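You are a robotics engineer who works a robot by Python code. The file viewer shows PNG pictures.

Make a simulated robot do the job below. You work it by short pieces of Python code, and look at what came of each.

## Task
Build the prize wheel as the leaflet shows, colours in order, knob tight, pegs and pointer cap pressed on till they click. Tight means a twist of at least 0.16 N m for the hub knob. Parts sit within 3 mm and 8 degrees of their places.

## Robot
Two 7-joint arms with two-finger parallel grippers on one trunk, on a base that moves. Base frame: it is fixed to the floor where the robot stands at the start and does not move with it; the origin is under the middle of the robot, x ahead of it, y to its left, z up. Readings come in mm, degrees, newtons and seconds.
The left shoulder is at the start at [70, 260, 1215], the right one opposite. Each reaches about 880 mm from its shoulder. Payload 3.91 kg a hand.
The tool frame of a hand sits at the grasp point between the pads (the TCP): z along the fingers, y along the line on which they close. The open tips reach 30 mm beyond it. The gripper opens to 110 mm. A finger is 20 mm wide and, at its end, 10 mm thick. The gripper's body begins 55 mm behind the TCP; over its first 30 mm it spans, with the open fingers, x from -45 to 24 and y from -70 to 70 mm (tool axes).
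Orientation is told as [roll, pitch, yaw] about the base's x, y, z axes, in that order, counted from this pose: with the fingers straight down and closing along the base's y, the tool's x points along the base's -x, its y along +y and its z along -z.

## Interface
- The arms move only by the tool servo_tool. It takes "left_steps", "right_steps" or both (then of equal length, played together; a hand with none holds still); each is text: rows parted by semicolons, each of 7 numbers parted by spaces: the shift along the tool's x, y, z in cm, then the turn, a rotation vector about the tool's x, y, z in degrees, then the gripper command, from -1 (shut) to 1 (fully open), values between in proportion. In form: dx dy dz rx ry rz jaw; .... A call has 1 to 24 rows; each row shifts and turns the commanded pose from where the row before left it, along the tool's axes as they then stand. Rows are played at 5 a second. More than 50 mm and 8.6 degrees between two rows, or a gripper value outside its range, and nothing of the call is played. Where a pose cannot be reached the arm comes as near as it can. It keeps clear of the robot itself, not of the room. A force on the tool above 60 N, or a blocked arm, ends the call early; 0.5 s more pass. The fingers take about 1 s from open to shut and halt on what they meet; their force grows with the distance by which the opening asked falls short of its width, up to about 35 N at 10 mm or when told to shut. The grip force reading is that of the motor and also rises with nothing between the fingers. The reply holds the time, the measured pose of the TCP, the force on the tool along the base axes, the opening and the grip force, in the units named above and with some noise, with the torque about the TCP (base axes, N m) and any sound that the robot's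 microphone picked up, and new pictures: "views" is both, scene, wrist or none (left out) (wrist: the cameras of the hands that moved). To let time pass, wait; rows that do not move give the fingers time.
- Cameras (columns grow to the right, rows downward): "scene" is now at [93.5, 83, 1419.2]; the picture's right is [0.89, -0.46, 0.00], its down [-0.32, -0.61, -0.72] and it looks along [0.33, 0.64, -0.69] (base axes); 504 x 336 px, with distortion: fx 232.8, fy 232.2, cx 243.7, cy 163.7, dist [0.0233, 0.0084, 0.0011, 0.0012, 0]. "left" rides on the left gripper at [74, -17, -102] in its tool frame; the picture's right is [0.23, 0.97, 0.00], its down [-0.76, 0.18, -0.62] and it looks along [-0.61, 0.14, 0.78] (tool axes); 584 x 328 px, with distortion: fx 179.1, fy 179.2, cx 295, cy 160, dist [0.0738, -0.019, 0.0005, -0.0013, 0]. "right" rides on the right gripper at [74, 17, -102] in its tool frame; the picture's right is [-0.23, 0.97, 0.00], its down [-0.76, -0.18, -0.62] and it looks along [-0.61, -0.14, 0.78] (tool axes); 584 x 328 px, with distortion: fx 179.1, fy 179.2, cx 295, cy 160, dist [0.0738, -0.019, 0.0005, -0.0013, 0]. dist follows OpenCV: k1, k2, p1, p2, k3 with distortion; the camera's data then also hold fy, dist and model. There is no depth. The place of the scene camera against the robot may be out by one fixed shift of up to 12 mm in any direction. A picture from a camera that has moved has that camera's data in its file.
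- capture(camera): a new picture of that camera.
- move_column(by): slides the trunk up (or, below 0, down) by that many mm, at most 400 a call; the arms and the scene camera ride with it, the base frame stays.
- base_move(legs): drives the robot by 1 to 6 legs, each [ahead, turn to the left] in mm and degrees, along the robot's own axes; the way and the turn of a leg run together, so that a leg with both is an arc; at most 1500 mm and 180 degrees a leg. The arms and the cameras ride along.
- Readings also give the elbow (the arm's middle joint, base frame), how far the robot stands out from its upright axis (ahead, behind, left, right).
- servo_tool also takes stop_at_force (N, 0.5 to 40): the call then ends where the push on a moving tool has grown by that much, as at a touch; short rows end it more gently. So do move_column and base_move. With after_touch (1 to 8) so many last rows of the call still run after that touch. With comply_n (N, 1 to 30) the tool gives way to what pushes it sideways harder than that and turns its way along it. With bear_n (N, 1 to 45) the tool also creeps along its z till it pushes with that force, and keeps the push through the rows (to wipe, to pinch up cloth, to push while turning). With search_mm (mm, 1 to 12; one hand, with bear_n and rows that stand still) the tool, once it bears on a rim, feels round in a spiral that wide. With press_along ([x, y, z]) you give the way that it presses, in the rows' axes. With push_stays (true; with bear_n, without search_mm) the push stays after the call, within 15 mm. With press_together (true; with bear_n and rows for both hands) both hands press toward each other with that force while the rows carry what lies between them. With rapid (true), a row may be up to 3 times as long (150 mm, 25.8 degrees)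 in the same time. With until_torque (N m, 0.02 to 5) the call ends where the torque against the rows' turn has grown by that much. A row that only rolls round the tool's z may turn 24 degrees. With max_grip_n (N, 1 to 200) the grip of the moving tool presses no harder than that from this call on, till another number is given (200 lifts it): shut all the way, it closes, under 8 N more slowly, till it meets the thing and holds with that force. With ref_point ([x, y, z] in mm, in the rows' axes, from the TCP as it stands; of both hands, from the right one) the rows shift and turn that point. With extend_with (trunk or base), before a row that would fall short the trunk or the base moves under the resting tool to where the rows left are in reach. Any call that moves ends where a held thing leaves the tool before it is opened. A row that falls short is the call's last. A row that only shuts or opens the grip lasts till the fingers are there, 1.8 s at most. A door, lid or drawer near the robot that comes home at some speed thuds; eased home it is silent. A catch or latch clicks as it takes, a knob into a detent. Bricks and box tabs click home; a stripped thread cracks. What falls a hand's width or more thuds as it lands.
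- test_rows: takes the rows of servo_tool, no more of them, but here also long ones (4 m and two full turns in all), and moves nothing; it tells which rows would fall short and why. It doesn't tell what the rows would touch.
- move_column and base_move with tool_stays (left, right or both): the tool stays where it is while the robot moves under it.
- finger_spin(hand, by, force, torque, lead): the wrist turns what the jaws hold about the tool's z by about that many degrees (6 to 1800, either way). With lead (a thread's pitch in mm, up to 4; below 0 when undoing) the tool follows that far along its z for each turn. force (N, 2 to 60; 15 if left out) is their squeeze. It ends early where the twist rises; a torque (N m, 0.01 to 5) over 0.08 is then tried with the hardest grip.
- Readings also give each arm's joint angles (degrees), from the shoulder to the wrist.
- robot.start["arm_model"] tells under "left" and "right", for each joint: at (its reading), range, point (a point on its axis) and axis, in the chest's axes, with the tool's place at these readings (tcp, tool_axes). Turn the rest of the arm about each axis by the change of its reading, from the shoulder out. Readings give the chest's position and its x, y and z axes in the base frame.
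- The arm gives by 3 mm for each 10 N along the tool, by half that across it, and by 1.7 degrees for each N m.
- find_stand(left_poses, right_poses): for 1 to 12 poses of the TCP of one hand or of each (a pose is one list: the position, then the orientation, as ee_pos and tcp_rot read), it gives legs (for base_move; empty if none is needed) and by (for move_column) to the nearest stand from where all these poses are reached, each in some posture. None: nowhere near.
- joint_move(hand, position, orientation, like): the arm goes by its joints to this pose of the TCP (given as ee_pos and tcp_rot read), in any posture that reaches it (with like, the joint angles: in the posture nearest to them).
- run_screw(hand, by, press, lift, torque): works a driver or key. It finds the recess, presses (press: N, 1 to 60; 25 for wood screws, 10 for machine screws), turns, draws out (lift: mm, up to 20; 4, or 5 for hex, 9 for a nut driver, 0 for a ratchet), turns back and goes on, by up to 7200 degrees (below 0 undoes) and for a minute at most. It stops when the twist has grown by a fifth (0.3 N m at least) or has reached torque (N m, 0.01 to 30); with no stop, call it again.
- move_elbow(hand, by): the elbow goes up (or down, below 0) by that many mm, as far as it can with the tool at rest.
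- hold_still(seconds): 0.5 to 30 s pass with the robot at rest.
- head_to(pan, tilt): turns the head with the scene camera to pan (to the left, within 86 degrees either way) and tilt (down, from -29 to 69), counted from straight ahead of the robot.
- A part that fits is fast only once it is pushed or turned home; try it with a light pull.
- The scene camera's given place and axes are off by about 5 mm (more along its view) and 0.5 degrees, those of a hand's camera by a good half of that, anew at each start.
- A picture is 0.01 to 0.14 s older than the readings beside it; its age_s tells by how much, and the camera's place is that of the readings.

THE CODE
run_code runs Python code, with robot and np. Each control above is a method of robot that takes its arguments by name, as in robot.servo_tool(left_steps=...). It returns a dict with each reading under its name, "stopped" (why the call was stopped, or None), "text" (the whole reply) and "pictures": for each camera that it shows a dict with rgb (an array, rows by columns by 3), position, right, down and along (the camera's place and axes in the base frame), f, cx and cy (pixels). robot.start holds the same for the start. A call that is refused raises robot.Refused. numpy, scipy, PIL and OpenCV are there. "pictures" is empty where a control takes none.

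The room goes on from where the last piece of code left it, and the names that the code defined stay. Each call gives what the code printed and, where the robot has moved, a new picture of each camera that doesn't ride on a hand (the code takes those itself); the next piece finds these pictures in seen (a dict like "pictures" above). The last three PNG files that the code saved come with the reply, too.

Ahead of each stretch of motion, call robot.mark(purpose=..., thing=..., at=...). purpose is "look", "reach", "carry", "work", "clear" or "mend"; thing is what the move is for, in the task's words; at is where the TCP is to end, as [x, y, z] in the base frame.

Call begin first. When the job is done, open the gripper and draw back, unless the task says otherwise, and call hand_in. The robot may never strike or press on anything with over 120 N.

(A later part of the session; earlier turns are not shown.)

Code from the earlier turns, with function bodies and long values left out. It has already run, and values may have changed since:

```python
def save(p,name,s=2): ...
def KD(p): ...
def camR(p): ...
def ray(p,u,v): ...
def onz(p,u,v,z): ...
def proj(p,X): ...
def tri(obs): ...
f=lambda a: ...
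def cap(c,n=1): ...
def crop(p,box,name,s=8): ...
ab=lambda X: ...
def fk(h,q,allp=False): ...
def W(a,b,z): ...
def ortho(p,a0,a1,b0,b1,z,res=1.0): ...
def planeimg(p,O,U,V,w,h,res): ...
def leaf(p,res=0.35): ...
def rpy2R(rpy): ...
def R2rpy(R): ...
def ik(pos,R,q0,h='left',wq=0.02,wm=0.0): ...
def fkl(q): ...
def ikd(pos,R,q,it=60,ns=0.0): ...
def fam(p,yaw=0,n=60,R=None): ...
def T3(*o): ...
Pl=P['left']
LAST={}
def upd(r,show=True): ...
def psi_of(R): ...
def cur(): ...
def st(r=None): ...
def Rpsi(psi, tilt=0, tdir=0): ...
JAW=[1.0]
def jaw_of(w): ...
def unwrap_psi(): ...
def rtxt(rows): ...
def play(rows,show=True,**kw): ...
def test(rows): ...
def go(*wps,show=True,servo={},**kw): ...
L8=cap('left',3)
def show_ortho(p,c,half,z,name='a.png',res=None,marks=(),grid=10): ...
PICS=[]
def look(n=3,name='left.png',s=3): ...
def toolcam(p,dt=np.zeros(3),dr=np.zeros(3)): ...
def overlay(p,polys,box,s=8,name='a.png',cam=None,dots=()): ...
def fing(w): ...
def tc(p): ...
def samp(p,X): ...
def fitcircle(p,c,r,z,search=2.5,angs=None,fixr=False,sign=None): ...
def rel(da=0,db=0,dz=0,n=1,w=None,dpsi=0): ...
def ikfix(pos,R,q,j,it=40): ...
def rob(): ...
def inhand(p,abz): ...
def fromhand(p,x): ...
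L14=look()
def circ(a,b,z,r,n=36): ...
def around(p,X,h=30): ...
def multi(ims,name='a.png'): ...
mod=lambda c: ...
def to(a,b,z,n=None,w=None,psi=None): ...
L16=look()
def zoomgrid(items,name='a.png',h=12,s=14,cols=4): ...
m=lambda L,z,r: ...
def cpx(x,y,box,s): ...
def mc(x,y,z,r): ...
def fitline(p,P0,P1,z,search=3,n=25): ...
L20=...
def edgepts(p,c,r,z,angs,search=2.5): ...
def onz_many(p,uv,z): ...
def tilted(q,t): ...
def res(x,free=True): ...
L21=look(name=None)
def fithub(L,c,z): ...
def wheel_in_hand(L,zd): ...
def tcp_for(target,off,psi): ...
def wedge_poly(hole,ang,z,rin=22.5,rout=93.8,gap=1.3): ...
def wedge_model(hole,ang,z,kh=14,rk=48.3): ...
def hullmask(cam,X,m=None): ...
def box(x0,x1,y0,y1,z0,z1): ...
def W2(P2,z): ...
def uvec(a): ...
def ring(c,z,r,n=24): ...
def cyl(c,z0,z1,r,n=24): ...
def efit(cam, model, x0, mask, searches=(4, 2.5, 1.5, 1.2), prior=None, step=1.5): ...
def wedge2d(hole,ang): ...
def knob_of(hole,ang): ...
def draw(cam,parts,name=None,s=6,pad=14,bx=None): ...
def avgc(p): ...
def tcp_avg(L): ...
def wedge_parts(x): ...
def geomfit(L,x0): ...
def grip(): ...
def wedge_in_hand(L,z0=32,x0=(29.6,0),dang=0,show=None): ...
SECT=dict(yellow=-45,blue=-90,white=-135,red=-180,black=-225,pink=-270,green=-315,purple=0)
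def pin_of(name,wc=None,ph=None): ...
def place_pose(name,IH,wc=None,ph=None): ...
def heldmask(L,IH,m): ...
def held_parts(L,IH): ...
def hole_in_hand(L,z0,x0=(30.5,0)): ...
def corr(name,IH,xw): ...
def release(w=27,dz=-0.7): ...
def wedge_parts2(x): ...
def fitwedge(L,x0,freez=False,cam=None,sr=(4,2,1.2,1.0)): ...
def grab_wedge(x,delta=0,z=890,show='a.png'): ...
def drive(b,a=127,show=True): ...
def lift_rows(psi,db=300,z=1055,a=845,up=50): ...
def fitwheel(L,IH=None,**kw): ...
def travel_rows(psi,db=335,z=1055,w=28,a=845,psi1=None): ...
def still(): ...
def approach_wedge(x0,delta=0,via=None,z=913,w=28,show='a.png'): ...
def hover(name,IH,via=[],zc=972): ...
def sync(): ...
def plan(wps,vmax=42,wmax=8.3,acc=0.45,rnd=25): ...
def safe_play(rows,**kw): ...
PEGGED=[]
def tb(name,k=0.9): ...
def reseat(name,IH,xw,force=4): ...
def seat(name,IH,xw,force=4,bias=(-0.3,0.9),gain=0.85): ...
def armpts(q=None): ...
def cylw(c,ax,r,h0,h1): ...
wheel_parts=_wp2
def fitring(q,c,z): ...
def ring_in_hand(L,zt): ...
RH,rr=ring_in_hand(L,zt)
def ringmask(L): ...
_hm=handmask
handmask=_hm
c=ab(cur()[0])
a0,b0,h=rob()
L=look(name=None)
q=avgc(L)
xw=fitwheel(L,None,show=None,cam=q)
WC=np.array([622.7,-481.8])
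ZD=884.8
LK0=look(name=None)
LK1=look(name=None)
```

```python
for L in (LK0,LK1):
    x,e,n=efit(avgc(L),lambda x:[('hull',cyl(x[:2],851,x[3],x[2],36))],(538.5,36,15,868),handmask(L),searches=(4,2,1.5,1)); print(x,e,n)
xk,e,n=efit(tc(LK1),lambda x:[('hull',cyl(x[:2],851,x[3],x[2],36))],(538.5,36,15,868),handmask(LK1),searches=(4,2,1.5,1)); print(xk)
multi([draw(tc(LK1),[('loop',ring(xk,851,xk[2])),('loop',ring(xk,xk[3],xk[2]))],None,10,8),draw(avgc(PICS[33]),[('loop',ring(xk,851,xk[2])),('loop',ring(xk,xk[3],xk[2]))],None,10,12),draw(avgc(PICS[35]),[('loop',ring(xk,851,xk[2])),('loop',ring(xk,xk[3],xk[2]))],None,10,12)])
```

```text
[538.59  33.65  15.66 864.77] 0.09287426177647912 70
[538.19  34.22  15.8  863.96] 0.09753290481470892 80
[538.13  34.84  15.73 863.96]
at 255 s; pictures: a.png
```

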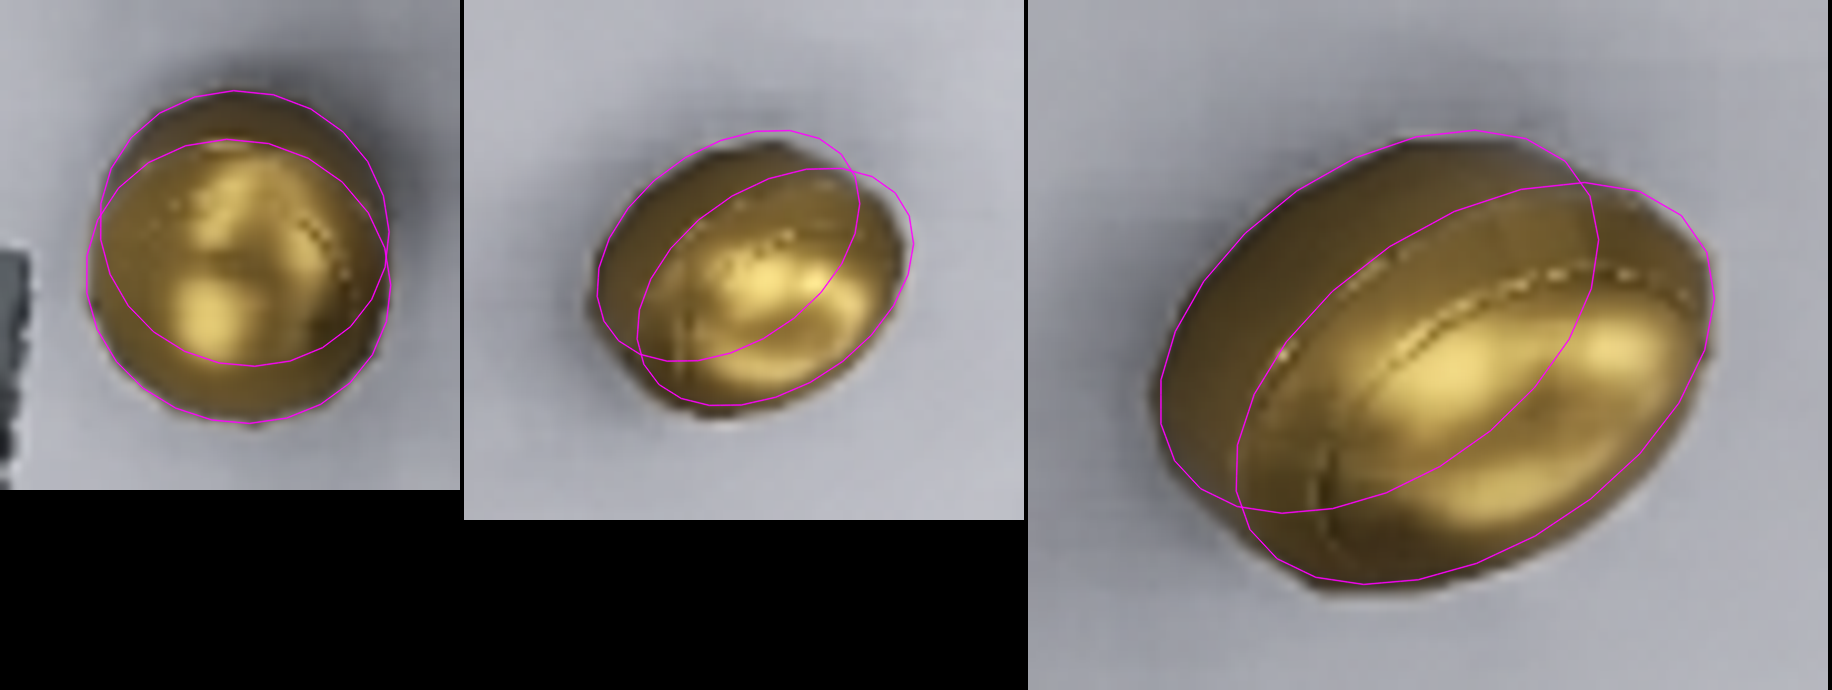

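```python
play(plan([dict(p=(xk[0],xk[1]-0.3,885.5),psi=90,w=46)],acc=0.3)+[np.r_[0,0,0,0,0,0,jaw_of(46)]])
L=look(name=None)
def fitknob(L,c,zb):
    return efit(tc(L),lambda x:[('hull',cyl(x[:2],zb,zb+13.2,15.75,36))],c[:2],handmask(L,1),searches=(4,2,1.2))
x,e,n=fitknob(L,xk,851+ab(L['tp'])[2]-ab(tcp_avg(L))[2]); print(x,e,n,inhand(L,(x[0],x[1],851)))
draw(tc(L),[('hull',cyl(x,851,864.2,15.75))],'a.png',8,20)
```

```text
t 256.9 abz [537.19  35.02 884.9 ] psi 90.1 rp [0.1, 0.0] F [0.0, 0.4, 0.6] M [-0.02, 0.0, 0.02] w 46.2 gf 0.1
   q [73.8, 58.9, -111.6, 109.5, -58.6, -19.1, 136.3] elb [ 704.72  146.75 1275.1 ] base [ 132.71  417.97 1344.7 ] hd -89.5 stopped: None
    ["left joints allow a turn about the tool's z of: [310.0, -30.0]", 'stops so far: 1']
pic 69 cam-in-tool [  73.36  -18.06 -101.83]
[537.9   34.26] 0.19151664450541522 80 [-0.76  0.64 33.9 ]
at 257 s; pictures: scene, a.png
```

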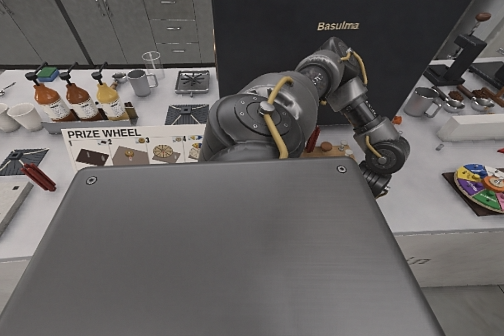

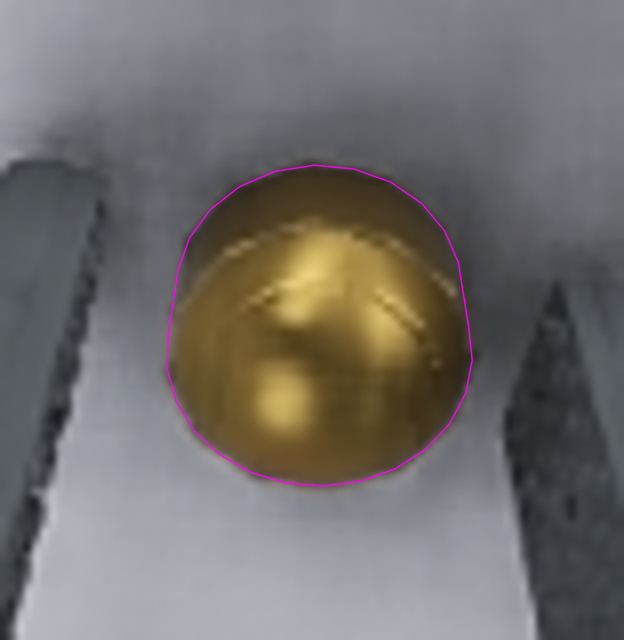

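```python
play(rel(0.3,-0.6,-0.5,1)+grip())
L=look(name=None)
def knob_in_hand(L,zb):
    c=fromhand(L,(0,0,zb)); x,e,n=fitknob(L,c,c[2]); return inhand(L,(x[0],x[1],c[2])),round(e,2),n
zb=ab(tcp_avg(L))[2]-851; KH=knob_in_hand(L,zb); print(KH); KH=KH[0]
assert 27<LAST['left_grip_width']<34
robot.mark(purpose="carry",thing="hub knob",at=list(W(622,-482,957)))
c=ab(cur()[0]); a0,b0,h=rob()
safe_play(plan([dict(p=(c[0],c[1],950),r=30),dict(p=(600,b0-70-340,995),psi=118)]))
drive(-30); sync()
L=look(name=None); print(knob_in_hand(L,zb)); xw=fitwheel(L,None,show='a.png')
```

```text
t 258.0 abz [537.37  35.92 883.7 ] psi 90.1 rp [0.1, 0.0] F [-0.3, -0.6, -0.6] M [0.0, 0.04, -0.03] w 30.5 gf 34.7
   q [73.7, 58.9, -111.5, 109.2, -58.5, -19.1, 136.0] elb [ 700.9   145.17 1271.1 ] base [ 132.79  418.02 1344.7 ] hd -89.5 stopped: None
    ["left joints allow a turn about the tool's z of: [310.0, -30.0]", 'stops so far: 1']
pic 70 cam-in-tool [  72.35  -16.8  -102.63]
(array([ 0.5 , -0.13, 33.01]), 0.11, 50)
t 259.9 abz [599.8    4.99 996.  ] psi 118.0 rp [0.3, 0.0] F [0.3, 0.0, -0.2] M [0.0, -0.01, -0.02] w 30.5 gf 35.0
   q [86.7, 67.6, -103.7, 109.7, -74.9, -6.8, 158.8] elb [ 733.57  183.55 1331.  ] base [ 132.85  417.71 1344.7 ] hd -89.5 stopped: None
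    ["left joints allow a turn about the tool's z of: [330.0, -10.0]", 'stops so far: 1']
drive 448 -1.59 -> a about 131
t 262.8 abz [ 591.51 -451.47  996.6 ] psi 116.8 rp [0.3, -0.1] F [0.8, 0.9, -0.3] M [-0.03, 0.01, 0.03] w 30.5 gf 35.3
   q [86.7, 67.6, -103.7, 109.8, -74.9, -6.8, 158.7] elb [ 731.99 -276.47 1326.3 ] base [ 133.62  -29.97 1344.8 ] hd -90.5 stopped: None
    ['stops so far: 1']
sync [ 1.28 -0.09  0.92]
pic 71 cam-in-tool [  73.38  -16.83 -103.1 ]
(array([ 0.68, -0.22, 33.01]), 0.31, 52)
wheel [ 624.55 -483.38   89.23  884.13] e 0.15 n 272
at 263 s; pictures: scene, a.png
```

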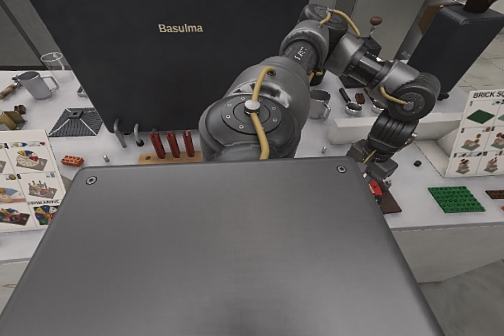

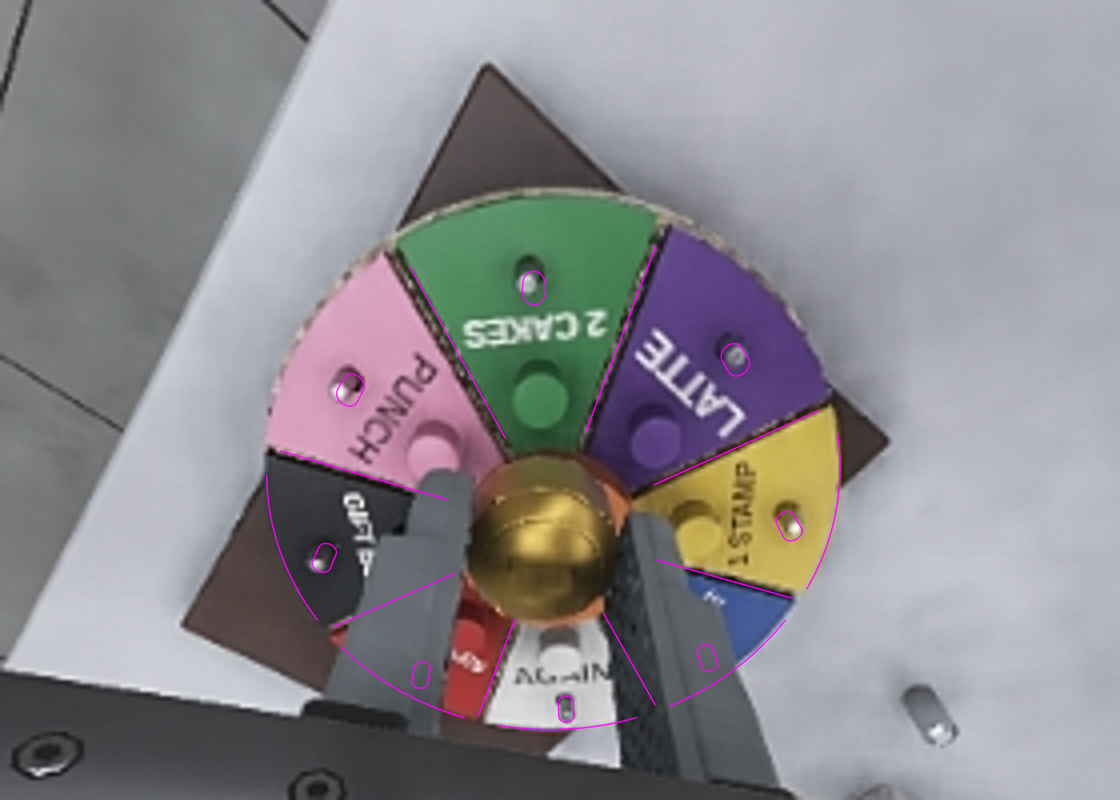

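```python
KH=np.array([0.55,-0.15,33.0])
T=tcp_for((623.0,-482.0),KH,118)
safe_play(plan([dict(p=(T[0],T[1],985),psi=118,r=20),dict(p=(T[0],T[1],962))],acc=0.35)+still())
def fitwheel_held(L,c,r,h,x0=None,**kw):
    global handmask
    def handmask(L_,dil=2):
        cc=fromhand(L_,c); return _hm(L_,dil)|hullmask(tc(L_),cyl(cc,cc[2],cc[2]+h,r))|hullmask(tc(L_),cyl(WC,ZD+7,ZD+21,30))
    try: return fitwheel(L,None,x0=x0,**kw)
    finally: handmask=_hm
L=look(name=None); xw=fitwheel_held(L,KH,17,15,show=None); q=tc(L)
c=fromhand(L,KH); print('knob',c,'corr',xw[:2]-c[:2])
rg=efit(q,lambda x:[('line',W2(x[:2]+29*np.array([uvec(118+t) for t in np.linspace(-70,70,29)]),xw[3]+20.7))],xw[:2],_hm(L),searches=(2,1.2)); print('ring top rim',rg)
draw(q,wheel_parts(xw)+[('loop',ring(xw,xw[3]+25,18)),('loop',ring(xw,xw[3]+20.7,29)),('loop',ring(xw,xw[3]+6.7,29))],'a.png',6,bx=(200,40,390,175))
```

```text
t 264.2 abz [ 624.04 -481.92  961.7 ] psi 117.8 rp [0.3, 0.2] F [-0.4, -0.2, -1.3] M [-0.01, 0.02, -0.02] w 30.5 gf 34.3
   q [82.4, 65.2, -104.1, 96.7, -69.7, -5.5, 149.2] elb [ 720.89 -289.15 1313.6 ] base [ 134.17  -31.15 1344.8 ] hd -90.5 stopped: None
    ["left joints allow a turn about the tool's z of: [330.0, -20.0]", 'stops so far: 1']
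pic 72 cam-in-tool [  73.18  -17.5  -102.44]
wheel [ 623.84 -481.98   89.8   884.05] e 0.17 n 517
knob [ 623.75 -481.32  928.7 ] corr [ 0.09 -0.66]
ring top rim (array([ 622.92, -481.87]), 0.0464582073692861, 56)
at 264 s; pictures: scene, a.png
```

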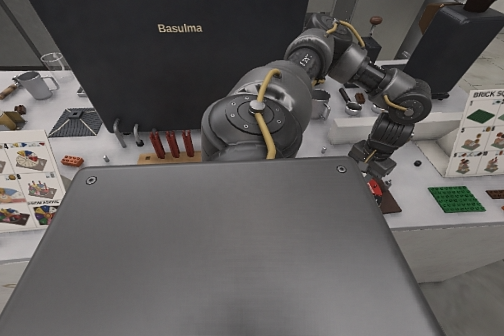

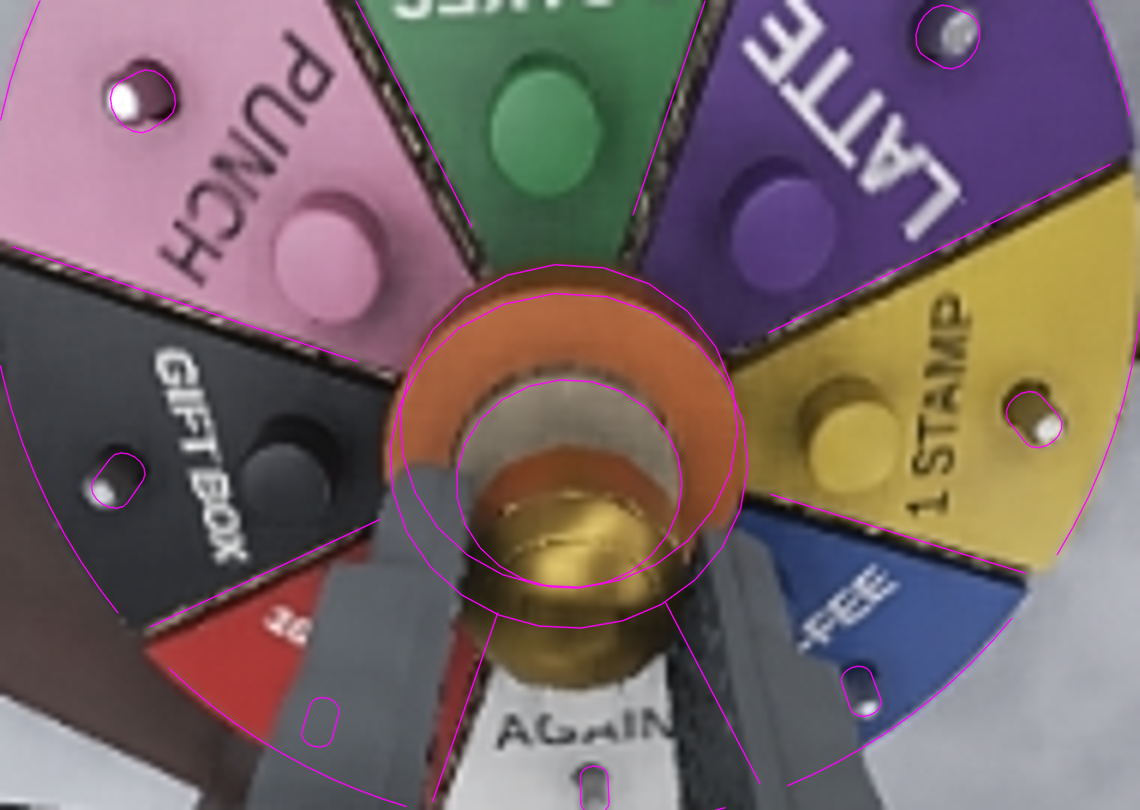

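```python
robot.mark(purpose="work",thing="hub knob",at=list(W(623,-482,944)))
r=play(rel(-0.9,0.0,-1.5,1)+rel(0,0,-18,8),stop_at_force=4)
L=look(name=None); xw=fitwheel_held(L,KH,17,15,show=None); q=tc(L)
c=fromhand(L,KH); print('knob',c,'corr',xw[:2]-c[:2],'knob bottom over disc %.1f'%(c[2]-xw[3]),knob_in_hand(L,33))
multi([overlay(L,[],(245,85,345,175),7,None)])
```

```text
t 265.4 abz [ 624.74 -484.17  957.3 ] psi 118.0 rp [0.2, 0.2] F [0.1, -0.5, -0.1] M [-0.01, 0.04, 0.01] w 30.5 gf 34.7
   q [81.9, 64.9, -104.1, 95.9, -69.3, -5.5, 148.7] elb [ 720.79 -290.01 1313.2 ] base [ 134.31  -31.19 1344.8 ] hd -90.5 stopped: stopped in row 4 (left hand): the force on the tool changed by as much as was asked; the commanded pose now lies on the row's line, as far along as the tool got
    ["left joints allow a turn about the tool's z of: [330.0, -20.0]", 'stops so far: 1', "stopped in row 4 (left hand): the force on the tool changed by as much as was asked; the commanded pose now lies on the row's line, as far along as the tool got"]
pic 73 cam-in-tool [  74.35  -17.45 -104.  ]
wheel [ 623.64 -482.35   89.86  883.21] e 0.15 n 531
knob [ 624.39 -483.6   924.3 ] corr [-0.76  1.24] knob bottom over disc 41.1 (array([ 0.47, -0.05, 33.  ]), 0.1, 51)
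at 265 s; pictures: scene, a.png
```

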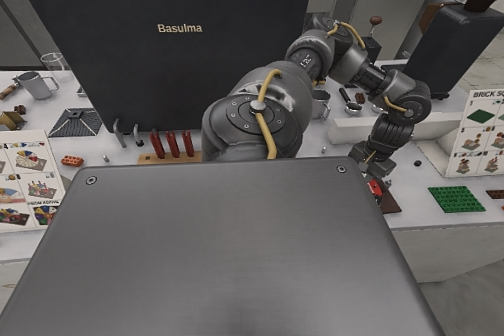

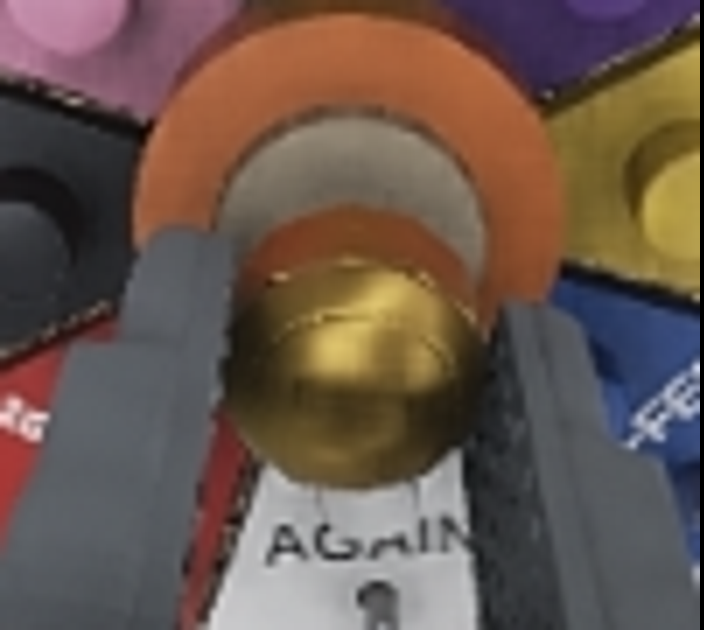

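```python
r=play(rel(-1.2,1.4,0,1)+rel(0,0,-14,7),stop_at_force=5)
L=look(name=None); xw=fitwheel_held(L,KH,17,15,show=None); q=tc(L)
c=fromhand(L,KH); print('knob',c,'corr',xw[:2]-c[:2],'knob bottom over disc %.1f'%(c[2]-xw[3]),knob_in_hand(L,33))
multi([overlay(L,[],(245,85,345,175),6,None)])
```

```text
t 267.3 abz [ 622.26 -481.2   949.8 ] psi 117.9 rp [0.4, 0.2] F [1.2, 1.8, -1.9] M [0.08, -0.06, 0.01] w 30.5 gf 35.0
   q [80.8, 64.5, -104.1, 95.7, -68.4, -6.2, 148.9] elb [ 719.28 -292.01 1304.8 ] base [ 133.43  -32.48 1344.6 ] hd -90.5 stopped: stopped in row 7 (left hand): the force on the tool changed by as much as was asked; the commanded pose now lies on the row's line, as far along as the tool got
    ["left joints allow a turn about the tool's z of: [330.0, -20.0]", 'stops so far: 1', "stopped in row 7 (left hand): the force on the tool changed by as much as was asked; the commanded pose now lies on the row's line, as far along as the tool got"]
pic 74 cam-in-tool [  73.32  -16.89 -103.37]
wheel [ 623.16 -480.84   89.75  883.9 ] e 0.16 n 567
knob [ 622.02 -480.58  916.8 ] corr [ 1.14 -0.27] knob bottom over disc 32.9 (array([ 0.51, -0.13, 33.  ]), 0.14, 52)
at 267 s; pictures: scene, a.png
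```

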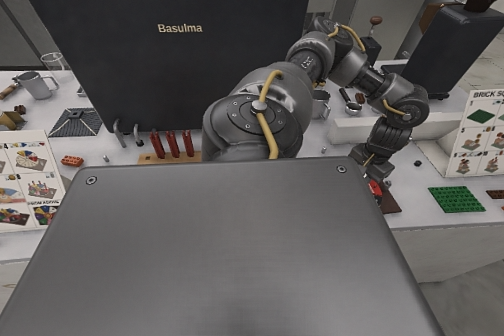

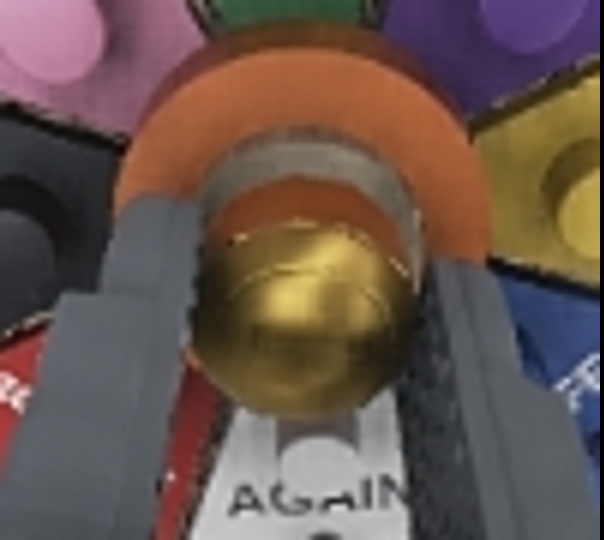

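```python
rows=[np.r_[rel(0.5,0,0)[0][:3],0,0,0,-1]]+[np.r_[0,0,0,0,0,a_,-1] for a_ in [10]+[20]*14+[10]]
r=play(rows,bear_n=5,until_torque=0.15,ref_point=[0.5,-0.13,33])
print(r['text'].split('\n')[-3:])
L=look(name=None); xw=fitwheel_held(L,KH,17,15,show=None); q=tc(L)
c=fromhand(L,KH); print('knob',c,'corr',xw[:2]-c[:2],'knob bottom over disc %.1f'%(c[2]-xw[3]),knob_in_hand(L,33))
multi([overlay(L,[],(215,55,375,185),5,None)])
```

```text
t 271.1 abz [ 621.58 -481.82  948.4 ] psi 178.5 rp [-0.1, -0.3] F [1.3, 4.3, 5.1] M [0.03, 0.04, 0.02] w 30.5 gf 35.1
   q [90.5, 62.9, -119.9, 96.9, -60.7, -3.5, -148.1] elb [ 716.66 -303.24 1333.6 ] base [ 135.12  -31.41 1345.9 ] hd -90.5 stopped: None
    ["left joints allow a turn about the tool's z of: [20.0, -320.0]", 'stops so far: 1']
['chest axes: [[0.8682, -0.4963, 0.0003], [0.4963, 0.8682, -0.0002], [-0.0001, 0.0004, 1.0]]', 'head pan, tilt: [85.9, 50.1]', 'stops so far: 1']
pic 75 cam-in-tool [  72.85  -16.59 -102.15]
wheel [ 622.14 -481.43   90.37  884.85] e 0.21 n 500
knob [ 621.19 -482.01  915.4 ] corr [0.95 0.59] knob bottom over disc 30.5 (array([ 0.6 , -0.14, 33.  ]), 0.11, 50)
at 271 s; pictures: scene, a.png
```

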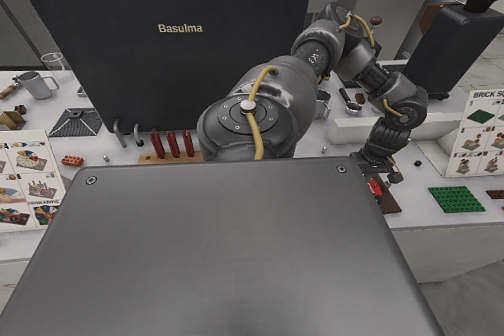

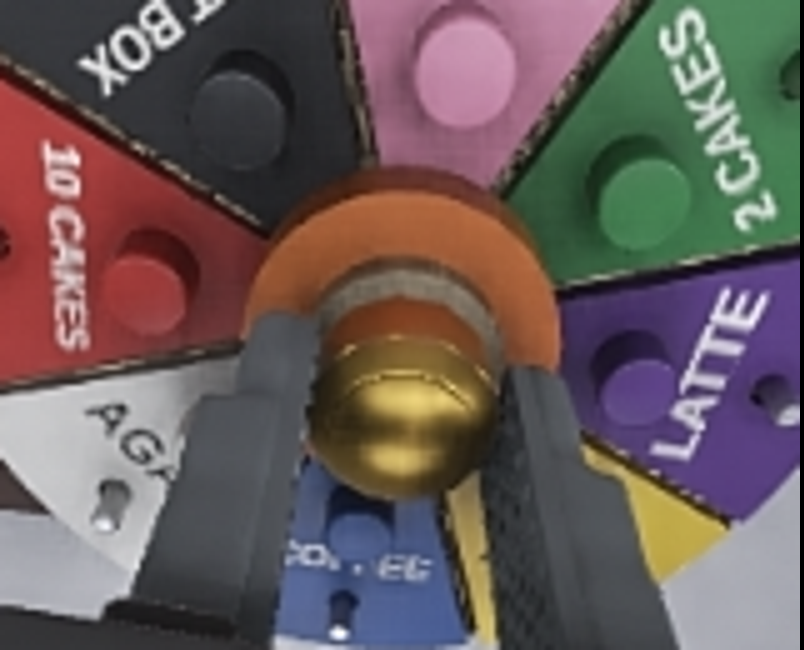

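```python
play(rel(0.8,0.2,1.0,1))
r=upd(robot.finger_spin(hand='left',by=1080,force=20,torque=0.23,lead=2.5))
L=look(name=None); xw=fitwheel_held(L,KH,17,15,show=None); q=tc(L)
multi([overlay(L,[],(215,55,375,185),5,None)])
```

```text
t 271.6 abz [ 621.58 -481.82  948.4 ] psi 178.2 rp [-0.1, -0.2] F [-1.2, 1.1, 0.4] M [0.0, -0.02, 0.04] w 30.5 gf 34.9
   q [90.5, 63.0, -119.9, 97.0, -60.8, -3.5, -148.2] elb [ 716.66 -303.24 1333.6 ] base [ 135.11  -32.   1345.7 ] hd -90.5 stopped: None
    ["left joints allow a turn about the tool's z of: [20.0, -320.0]", 'stops so far: 1']
t 329.9 abz [ 622.95 -481.61  943.8 ] psi 177.9 rp [-0.7, -0.1] F [0.3, 0.1, 0.5] M [0.02, 0.04, -0.01] w 47.8 gf 0.0
   q [58.5, 64.4, -71.8, 93.5, -79.5, -14.1, -156.2] elb [ 720.65 -270.81 1255.2 ] base [ 133.83  -31.57 1346.6 ] hd -90.5 stopped: None
    ['stops so far: 1', 'fingers rolled: 900.0', 'strokes: 6']
pic 76 cam-in-tool [  73.49  -17.31 -102.22]
wheel [ 623.65 -482.06   90.19  885.59] e 0.20 n 479
at 330 s; pictures: scene, a.png
```

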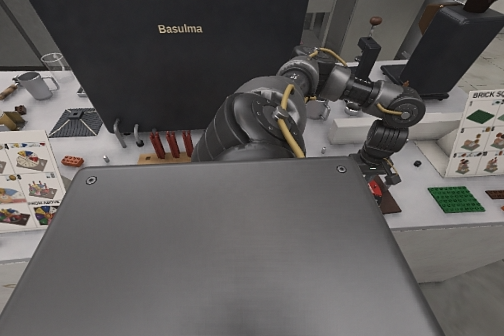

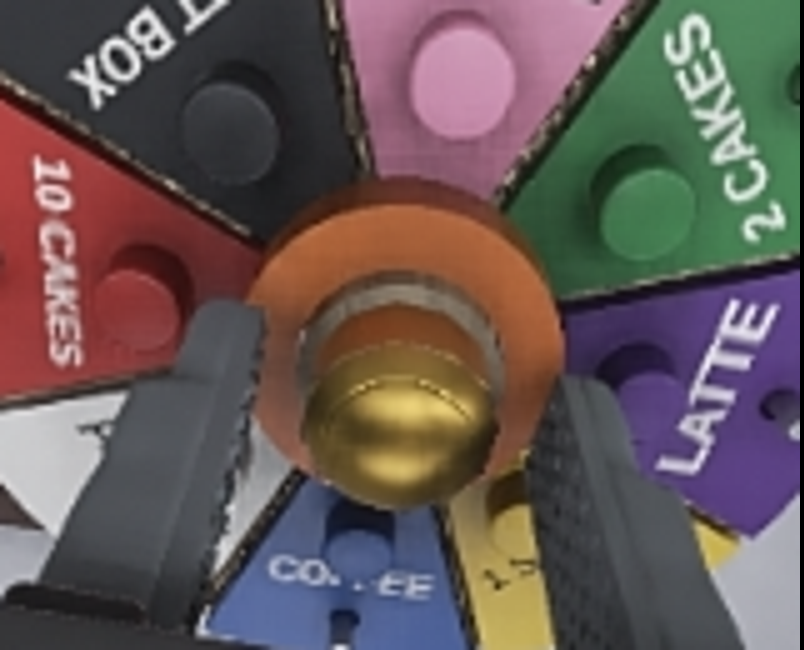

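```python
print(r['text'])
def knobgap(L):
    q=tc(L); ps=psi_of(L['tR']); m=_hm(L,1)
    xw=fitwheel_held(L,KH,17,15,show=None)
    # hub rim (near side) and knob's lower rim (near side) share an axis
    arc=lambda c,r,z,h=55:('line',W2(np.array(c[:2])+r*np.array([uvec(ps+t) for t in np.linspace(-h,h,21)]),z))
    rg=efit(q,lambda x:[arc(x,29,xw[3]+20.7,75)],xw[:2],m,searches=(2,1.2))[0]
    out=[]
    for z0 in (26,29,32):
        k=efit(q,lambda x:[('hull',cyl(x[:2],x[2],x[2]+13.2,15.75,36))],np.r_[rg,xw[3]+z0],m,searches=(2,1.2),prior=[3,3,0]); out.append((round(k[0][2]-xw[3],1),round(k[1],2),k[2]))
    print('ring',rg,'knob bottom over disc',out); return xw
for pid in (73,74,75,76): knobgap(PICS[pid])
multi([overlay(PICS[pid],[],(255,85,335,165),6,None) for pid in (74,75,76)])
```

```text
time_s: 329.9
left_ee_pos: [725.4, 306.3, 943.8]
left_tcp_rot: [-0.7, -0.1, 58.5]
left_contact_force: [0.3, 0.1, 0.5]
left_mean force: [-0.35, -0.05, 0.2]
left_ft_torque: [0.02, 0.04, -0.01]
left_grip_width: 47.8
left_gripper_force: 0.0
left_joint angles: [58.5, 64.4, -71.8, 93.5, -79.5, -14.1, -156.2]
left_elbow: [589.7, 494.9, 1255.2]
right_ee_pos: [444.1, -62.7, 1272.7]
right_tcp_rot: [0.0, 0.0, -29.8]
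right_contact_force: [0.9, -0.4, -0.4]
right_mean force: [0.13, 0.04, -0.49]
right_ft_torque: [-0.02, 0.0, -0.01]
right_grip_width: 110.1
right_gripper_force: 0.1
right_joint angles: [135.0, -3.6, -105.0, 108.0, -57.2, 36.9, -153.4]
right_elbow: [285.8, -247.7, 1604.2]
trunk travel left (down, up): [-855.0, 85.0]
robot x, y, heading: [92.8, 99.9, -29.9]
stands out: [506.0, 284.0, 662.0, 323.0]
chest position: [93.2, 101.1, 1346.6]
chest axes: [[0.8681, -0.4964, -0.0002], [0.4964, 0.8681, -0.0002], [0.0003, 0.0001, 1.0]]
head pan, tilt: [85.9, 50.1]
stops so far: 1
fingers rolled: 900.0
strokes: 6
wheel [ 623.64 -482.35   89.86  883.21] e 0.15 n 531
ring [ 622.85 -482.22] knob bottom over disc [(np.float64(25.3), 0.29, 46), (np.float64(29.1), 0.16, 45), (np.float64(32.0), 0.1, 36)]
wheel [ 623.16 -480.84   89.75  883.9 ] e 0.16 n 567
ring [ 622.26 -480.73] knob bottom over disc [(np.float64(21.9), 0.26, 34), (np.float64(32.6), 0.13, 51), (np.float64(32.7), 0.14, 52)]
wheel [ 622.14 -481.43   90.37  884.85] e 0.21 n 500
ring [ 620.97 -482.08] knob bottom over disc [(np.float64(28.7), 0.15, 41), (np.float64(30.8), 0.14, 50), (np.float64(31.0), 0.14, 50)]
wheel [ 623.65 -482.06   90.19  885.59] e 0.20 n 479
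ring [ 622.46 -482.46] knob bottom over disc [(np.float64(28.0), 0.17, 81), (np.float64(28.0), 0.16, 79), (np.float64(28.2), 0.17, 79)]
at 330 s; pictures: a.png
```

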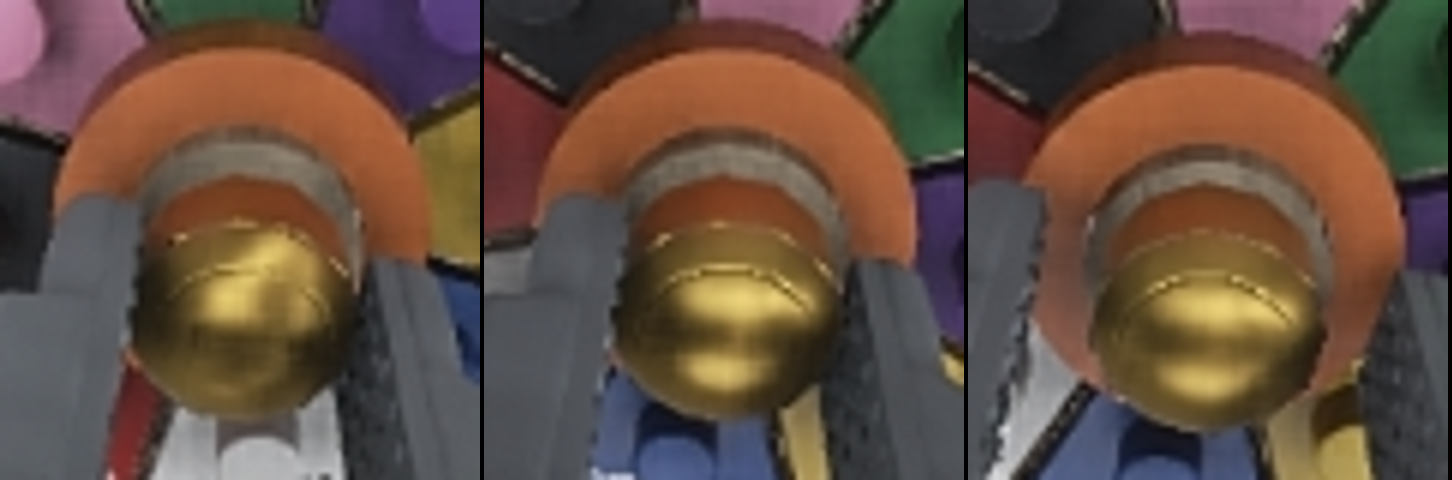

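```python
JAW[0]=jaw_of(47.8)
c=ab(cur()[0])
safe_play(plan([dict(p=(c[0]-0.3,c[1]-0.5,c[2]+1.5),w=40)]))
r=upd(robot.finger_spin(hand='left',by=900,force=20,torque=0.23,lead=1.25)); JAW[0]=jaw_of(LAST['left_grip_width'])
L=look(name=None); xw=knobgap(L)
multi([overlay(L,[],(215,55,375,185),5,None)])
```

```text
t 330.6 abz [ 622.24 -481.56  945.1 ] psi 177.9 rp [-0.2, -0.1] F [0.0, 0.7, -0.1] M [-0.03, 0.0, 0.02] w 39.7 gf 0.0
   q [58.9, 64.2, -71.9, 93.0, -80.3, -13.7, -156.2] elb [ 720.38 -277.04 1258.7 ] base [ 133.83  -31.57 1346.6 ] hd -90.5 stopped: None
    ["left joints allow a turn about the tool's z of: [20.0, -320.0]", 'stops so far: 1']
t 363.6 abz [ 622.55 -481.5   944.2 ] psi 2.2 rp [0.0, 0.0] F [0.3, -0.5, 0.4] M [0.0, -0.01, 0.03] w 47.5 gf 0.1
   q [52.2, 62.8, -61.2, 91.8, -84.8, -16.6, 26.5] elb [ 715.19 -269.87 1237.9 ] base [ 133.92  -31.52 1346.6 ] hd -90.5 stopped: the twist at the wrist rose to the torque asked for
    ['stops so far: 1', 'fingers rolled: 222.0', 'strokes: 4', 'stopped: the twist at the wrist rose to the torque asked for']
pic 77 cam-in-tool [  74.01  -17.01 -101.6 ]
wheel [ 622.77 -481.53   90.25  884.49] e 0.17 n 496
ring [ 623.37 -481.48] knob bottom over disc [(np.float64(27.9), 0.16, 82), (np.float64(27.9), 0.15, 82), (np.float64(28.1), 0.16, 82)]
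at 364 s; pictures: scene, a.png
```

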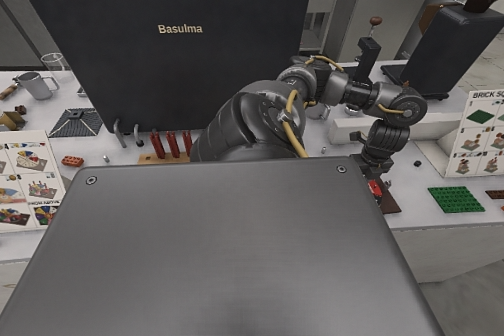

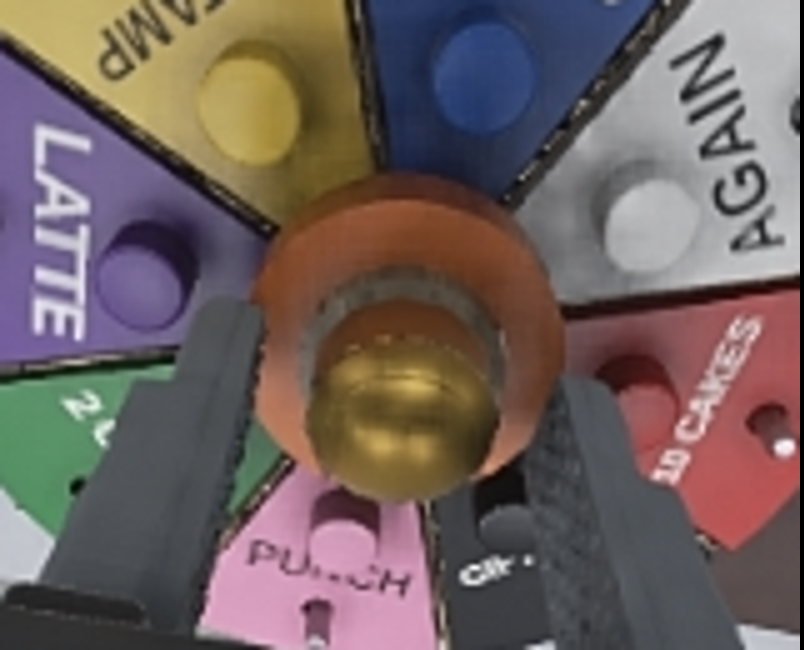

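```python
play(grip(),show=True)
r=play([np.r_[0,0,0,0,0,1.0,-1]]*8,until_torque=0.2)
r=upd(robot.hold_still(seconds=0.5))
```

```text
t 364.4 abz [ 622.25 -481.78  944.8 ] psi 2.2 rp [-0.1, 0.0] F [-1.2, -0.6, 1.2] M [-0.04, -0.01, 0.0] w 30.4 gf 35.5
   q [52.5, 62.8, -61.5, 92.0, -84.8, -16.4, 26.7] elb [ 715.19 -269.87 1237.9 ] base [ 133.82  -31.34 1346.6 ] hd -90.5 stopped: None
    ["left joints allow a turn about the tool's z of: [200.0, -140.0]", 'stops so far: 1']
t 365.3 abz [ 622.33 -481.73  944.8 ] psi 1.5 rp [0.2, 0.0] F [-1.4, -0.7, 1.0] M [-0.02, 0.0, -0.17] w 30.4 gf 35.4
   q [52.5, 62.9, -61.5, 92.0, -84.7, -16.3, 26.1] elb [ 715.19 -269.87 1237.9 ] base [ 134.04  -31.33 1346.6 ] hd -90.5 stopped: stopped in row 3 (left hand): the torque grew by the amount asked; the commanded pose is now the measured one
    ["left joints allow a turn about the tool's z of: [200.0, -140.0]", 'stops so far: 1', 'stopped in row 3 (left hand): the torque grew by the amount asked; the commanded pose is now the measured one']
t 365.8 abz [ 622.38 -481.82  944.8 ] psi 1.5 rp [0.2, 0.0] F [-0.2, 0.5, 0.9] M [0.01, 0.02, -0.19] w 30.4 gf 35.1
   q [52.5, 62.9, -61.5, 92.0, -84.7, -16.3, 26.0] elb [ 715.19 -269.87 1237.9 ] base [ 133.78  -31.48 1346.5 ] hd -90.5 stopped: None
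    ['stops so far: 1']
at 366 s; pictures: scene
```

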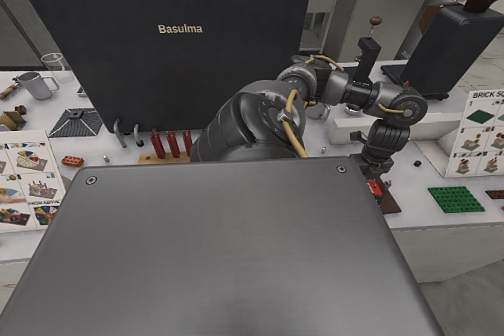

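```python
PG=dict(r=7.0,h=28.0)
def pegfit(L,c,cam=None,free=False,zb=851.0,sr=(5,3,1.5,1.2)):
    cam=cam or avgc(L)
    def mod_(x): return [('hull',np.vstack([cyl(x[:2],zb,zb+x[3]-1.5,x[2]),ring(x[:2],zb+x[3],x[2]-1.5)]))]
    return efit(cam,mod_,np.r_[c[:2],PG['r'],PG['h']],_hm(L,1),searches=sr,prior=[0,0,0.01,0.01] if free else [0,0,50,50])
def pegdraw(L,x,cam=None,zb=851.0,s=8): return draw(cam or avgc(L),[('hull',np.vstack([cyl(x[:2],zb,zb+PG['h']-1.5,PG['r']),ring(x[:2],zb+PG['h'],PG['r']-1.5)]))],None,s,8)
obs=[(L16,(831,-452)),(L14,(831,-452)),(L21,(912,-331)),(L20,(912,-331)),(L8,(845,709)),(L8,(847,405)),(L8,(778,350))]
for L,c in obs: x,e,n=pegfit(L,c,free=True); print(x,round(e,2),n)
PG.update(r=6.5,h=25)
multi([pegdraw(L,pegfit(L,c)[0]) for L,c in obs[:5]])
```

```text
[ 827.26 -455.14    6.99   25.68] 0.11 54
[ 827.62 -456.18    6.97   25.51] 0.1 48
[ 915.92 -336.76   10.36   22.25] 0.1 42
[ 909.85 -336.17    7.09   21.66] 0.09 40
[845.4  709.     7.06  23.73] 0.05 34
[841.08 393.23   4.38  34.63] 0.13 26
[771.84 330.5    4.98  33.24] 0.08 24
at 366 s; pictures: a.png
```

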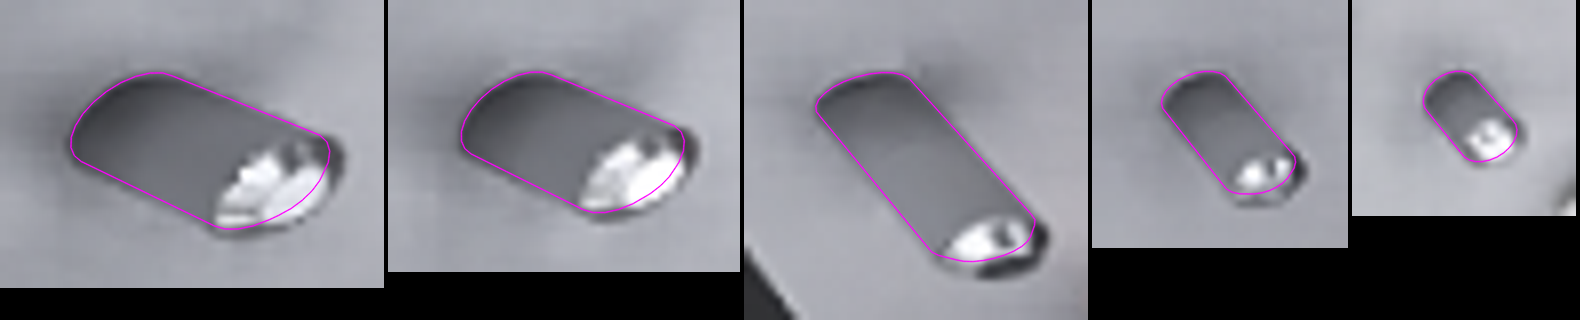

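```python
PG.update(r=7.0,h=27.5)
def peg_body(c,zb): return np.vstack([cyl(c,zb,zb+PG['h']-2.5,PG['r']),ring(c,zb+PG['h'],PG['r']-2.5)])
def pegfit(L,c,cam=None,free=False,zb=851.0,sr=(5,3,1.5,1.2)):
    cam=cam or tc(L); x,e,n=efit(cam,lambda x:[('hull',peg_body(x,zb))],np.array(c[:2],float),_hm(L,1),searches=sr); return x,round(e,2),n
def pegdraw(L,x,zb=851.0,s=8,name='a.png'): return draw(tc(L),[('hull',peg_body(x,zb))],name,s,22)
print('P3',ab(onz(avgc(dict(Pl,tp=np.array([396.2,493.8,1127.7]),tR=rpy2R([.1,0,0]))),f(1297),f(357),851)),ab(onz(avgc(dict(Pl,tp=np.array([396.2,493.8,1127.7]),tR=rpy2R([.1,0,0]))),f(1317),f(369),878)))
robot.mark(purpose="clear",thing="hub knob",at=list(W(622,-482,980)))
play(rel(0,0,0,1,w=42),show=False)
P1=np.array([827.4,-455.5])
robot.mark(purpose="reach",thing="peg",at=list(W(*P1,894)))
def approach_peg(c,psi,via=[],z=922,w=30,**kw):
    rows=plan(via+[dict(p=(c[0],c[1],z),psi=psi,w=w,**kw)],acc=0.4); safe_play(rows+[np.r_[0,0,0,0,0,0,rows[-1][6]]]); L=look(name=None)
    zb=851+ab(L['tp'])[2]-ab(tcp_avg(L))[2]
    x,e,n=pegfit(L,c,zb=zb); print('peg',x,e,n); pegdraw(L,x,zb,6); return x
c=ab(cur()[0])
xp=approach_peg(P1,60,via=[dict(p=(c[0],c[1],982),r=20),dict(p=(P1[0]-20,P1[1],970),psi=55,w=30,r=35)])
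```

```text
P3 [923.74  24.42 851.  ] [918.27  24.6  878.  ]
t 368.8 abz [ 826.28 -454.4   922.5 ] psi 60.0 rp [-0.1, 0.0] F [-0.9, 0.2, 0.4] M [-0.01, 0.01, -0.02] w 30.4 gf 0.1
   q [63.3, 68.5, -84.4, 53.6, -68.9, 3.5, 45.6] elb [ 732.42 -259.92 1271.7 ] base [ 133.13  -31.96 1344.4 ] hd -90.5 stopped: None
    ["left joints allow a turn about the tool's z of: [240.0, -140.0]", 'stops so far: 1']
pic 78 cam-in-tool [  72.74  -17.69 -102.07]
peg [ 827.49 -454.17] 0.04 40
at 369 s; pictures: scene, a.png
```

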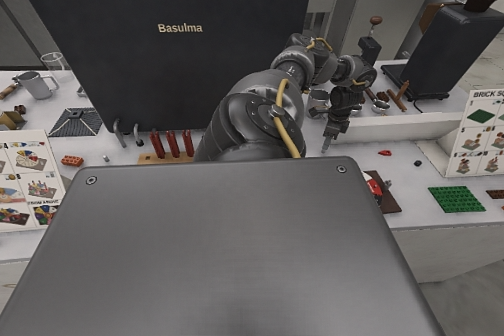

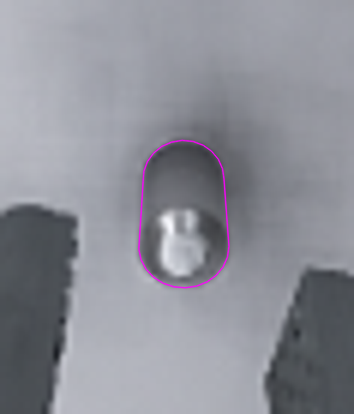

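```python
def peg_in_hand(L,zb,x0=(0,0)):
    c=fromhand(L,(x0[0],x0[1],zb)); x,e,n=pegfit(L,c,zb=c[2],sr=(4,2,1.2)); return inhand(L,(x[0],x[1],c[2])),e,n
def grab_peg(xp,psi,z=894,**kw):
    play(plan([dict(p=(xp[0],xp[1],z),psi=psi,**kw)],acc=0.35)+grip()); L=look(name=None)
    zb=ab(tcp_avg(L))[2]-851; ph=peg_in_hand(L,zb); print('peg in hand',ph)
    assert 10<LAST['left_grip_width']<16
    return ph[0]
_wp3=wheel_parts
def wheel_parts(x):
    return _wp3(x)+[('hull',peg_body(x[:2]+77*uvec(x[2]+SECT[n_]),x[3]+6.7),0.8) for n_ in PEGGED]
def fitwheel_peg(L,PHD,x0=None,show=None):
    global handmask
    def handmask(L_,dil=2):
        m=_hm(L_,dil)|hullmask(tc(L_),cyl(WC,ZD+7,ZD+21,30))|hullmask(tc(L_),cyl(WC,ZD+27,ZD+45,17))
        if PHD is not None: cc=fromhand(L_,PHD); m=m|hullmask(tc(L_),cyl(cc,cc[2],cc[2]+28,9))
        return m
    try: xw=fitwheel(L,None,x0=x0,show=None,sr=(4,2.5,1.5,1.2))
    finally: handmask=_hm
    if show:
        ex=[] if PHD is None else [('hull',peg_body(fromhand(L,PHD),fromhand(L,PHD)[2]))]
        draw(tc(L),wheel_parts(xw)+ex,show,4,bx=(180,20,420,190))
    return xw
def pegcorr(name,PHD,xw,L):
    pin,_=pin_of(name,xw[:2],xw[2]); c=fromhand(L,PHD); d=pin-c[:2]; h=c[2]-xw[3]-6.7; print('corr',d,'peg bottom over wedge %.1f'%h); return d,h
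def hover_peg(name,PHD,psi,via=[],zc=985,**kw):
    pin,_=pin_of(name); T=tcp_for(pin,PHD,psi); zh=ZD+15.3+5+PHD[2]
    safe_play(plan(via+[dict(p=(T[0],T[1],zc),psi=psi,r=20,**kw),dict(p=(T[0],T[1],zh),**kw)],acc=0.4)+still())
    L=look(name=None); print('peg now',peg_in_hand(L,PHD[2],PHD)); xw=fitwheel_peg(L,PHD,show='a.png'); pegcorr(name,PHD,xw,L); return xw,L
PHD=grab_peg(xp,60)
PH=90.2
robot.mark(purpose="carry",thing="peg",at=list(W(*pin_of('blue')[0],935)))
c=ab(cur()[0])
xw,L=hover_peg('blue',PHD,60,via=[dict(p=(c[0],c[1],965),r=35)],zc=968)
```

```text
t 370.4 abz [ 828.45 -453.98  894.8 ] psi 60.1 rp [0.5, -0.1] F [-0.6, -0.8, 2.1] M [0.04, -0.1, -0.01] w 12.3 gf 35.0
   q [59.9, 66.2, -84.7, 49.5, -64.9, 5.0, 44.3] elb [ 727.51 -263.84 1257.1 ] base [ 132.82  -32.02 1344.4 ] hd -90.5 stopped: None
    ["left joints allow a turn about the tool's z of: [240.0, -140.0]", 'stops so far: 1']
pic 79 cam-in-tool [  73.29  -16.88 -103.58]
peg in hand (array([-0.25,  0.3 , 44.59]), 0.12, 10)
t 372.5 abz [ 700.5  -480.51  948.7 ] psi 60.1 rp [-0.2, -0.1] F [0.7, 0.3, -1.3] M [0.02, 0.01, 0.01] w 12.3 gf 35.3
   q [64.4, 68.6, -80.1, 81.7, -74.8, -6.7, 71.8] elb [ 730.21 -256.81 1278.8 ] base [ 132.99  -30.89 1346.6 ] hd -90.5 stopped: None
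    ["left joints allow a turn about the tool's z of: [250.0, -100.0]", 'stops so far: 1']
pic 80 cam-in-tool [  73.83  -17.47 -103.07]
peg now (array([-0.36,  0.29, 44.59]), 0.12, 10)
wheel [ 623.41 -481.38   90.36  885.87] e 0.16 n 327
corr [-0.05 -0.04] peg bottom over wedge 11.5
at 373 s; pictures: scene, a.png
```

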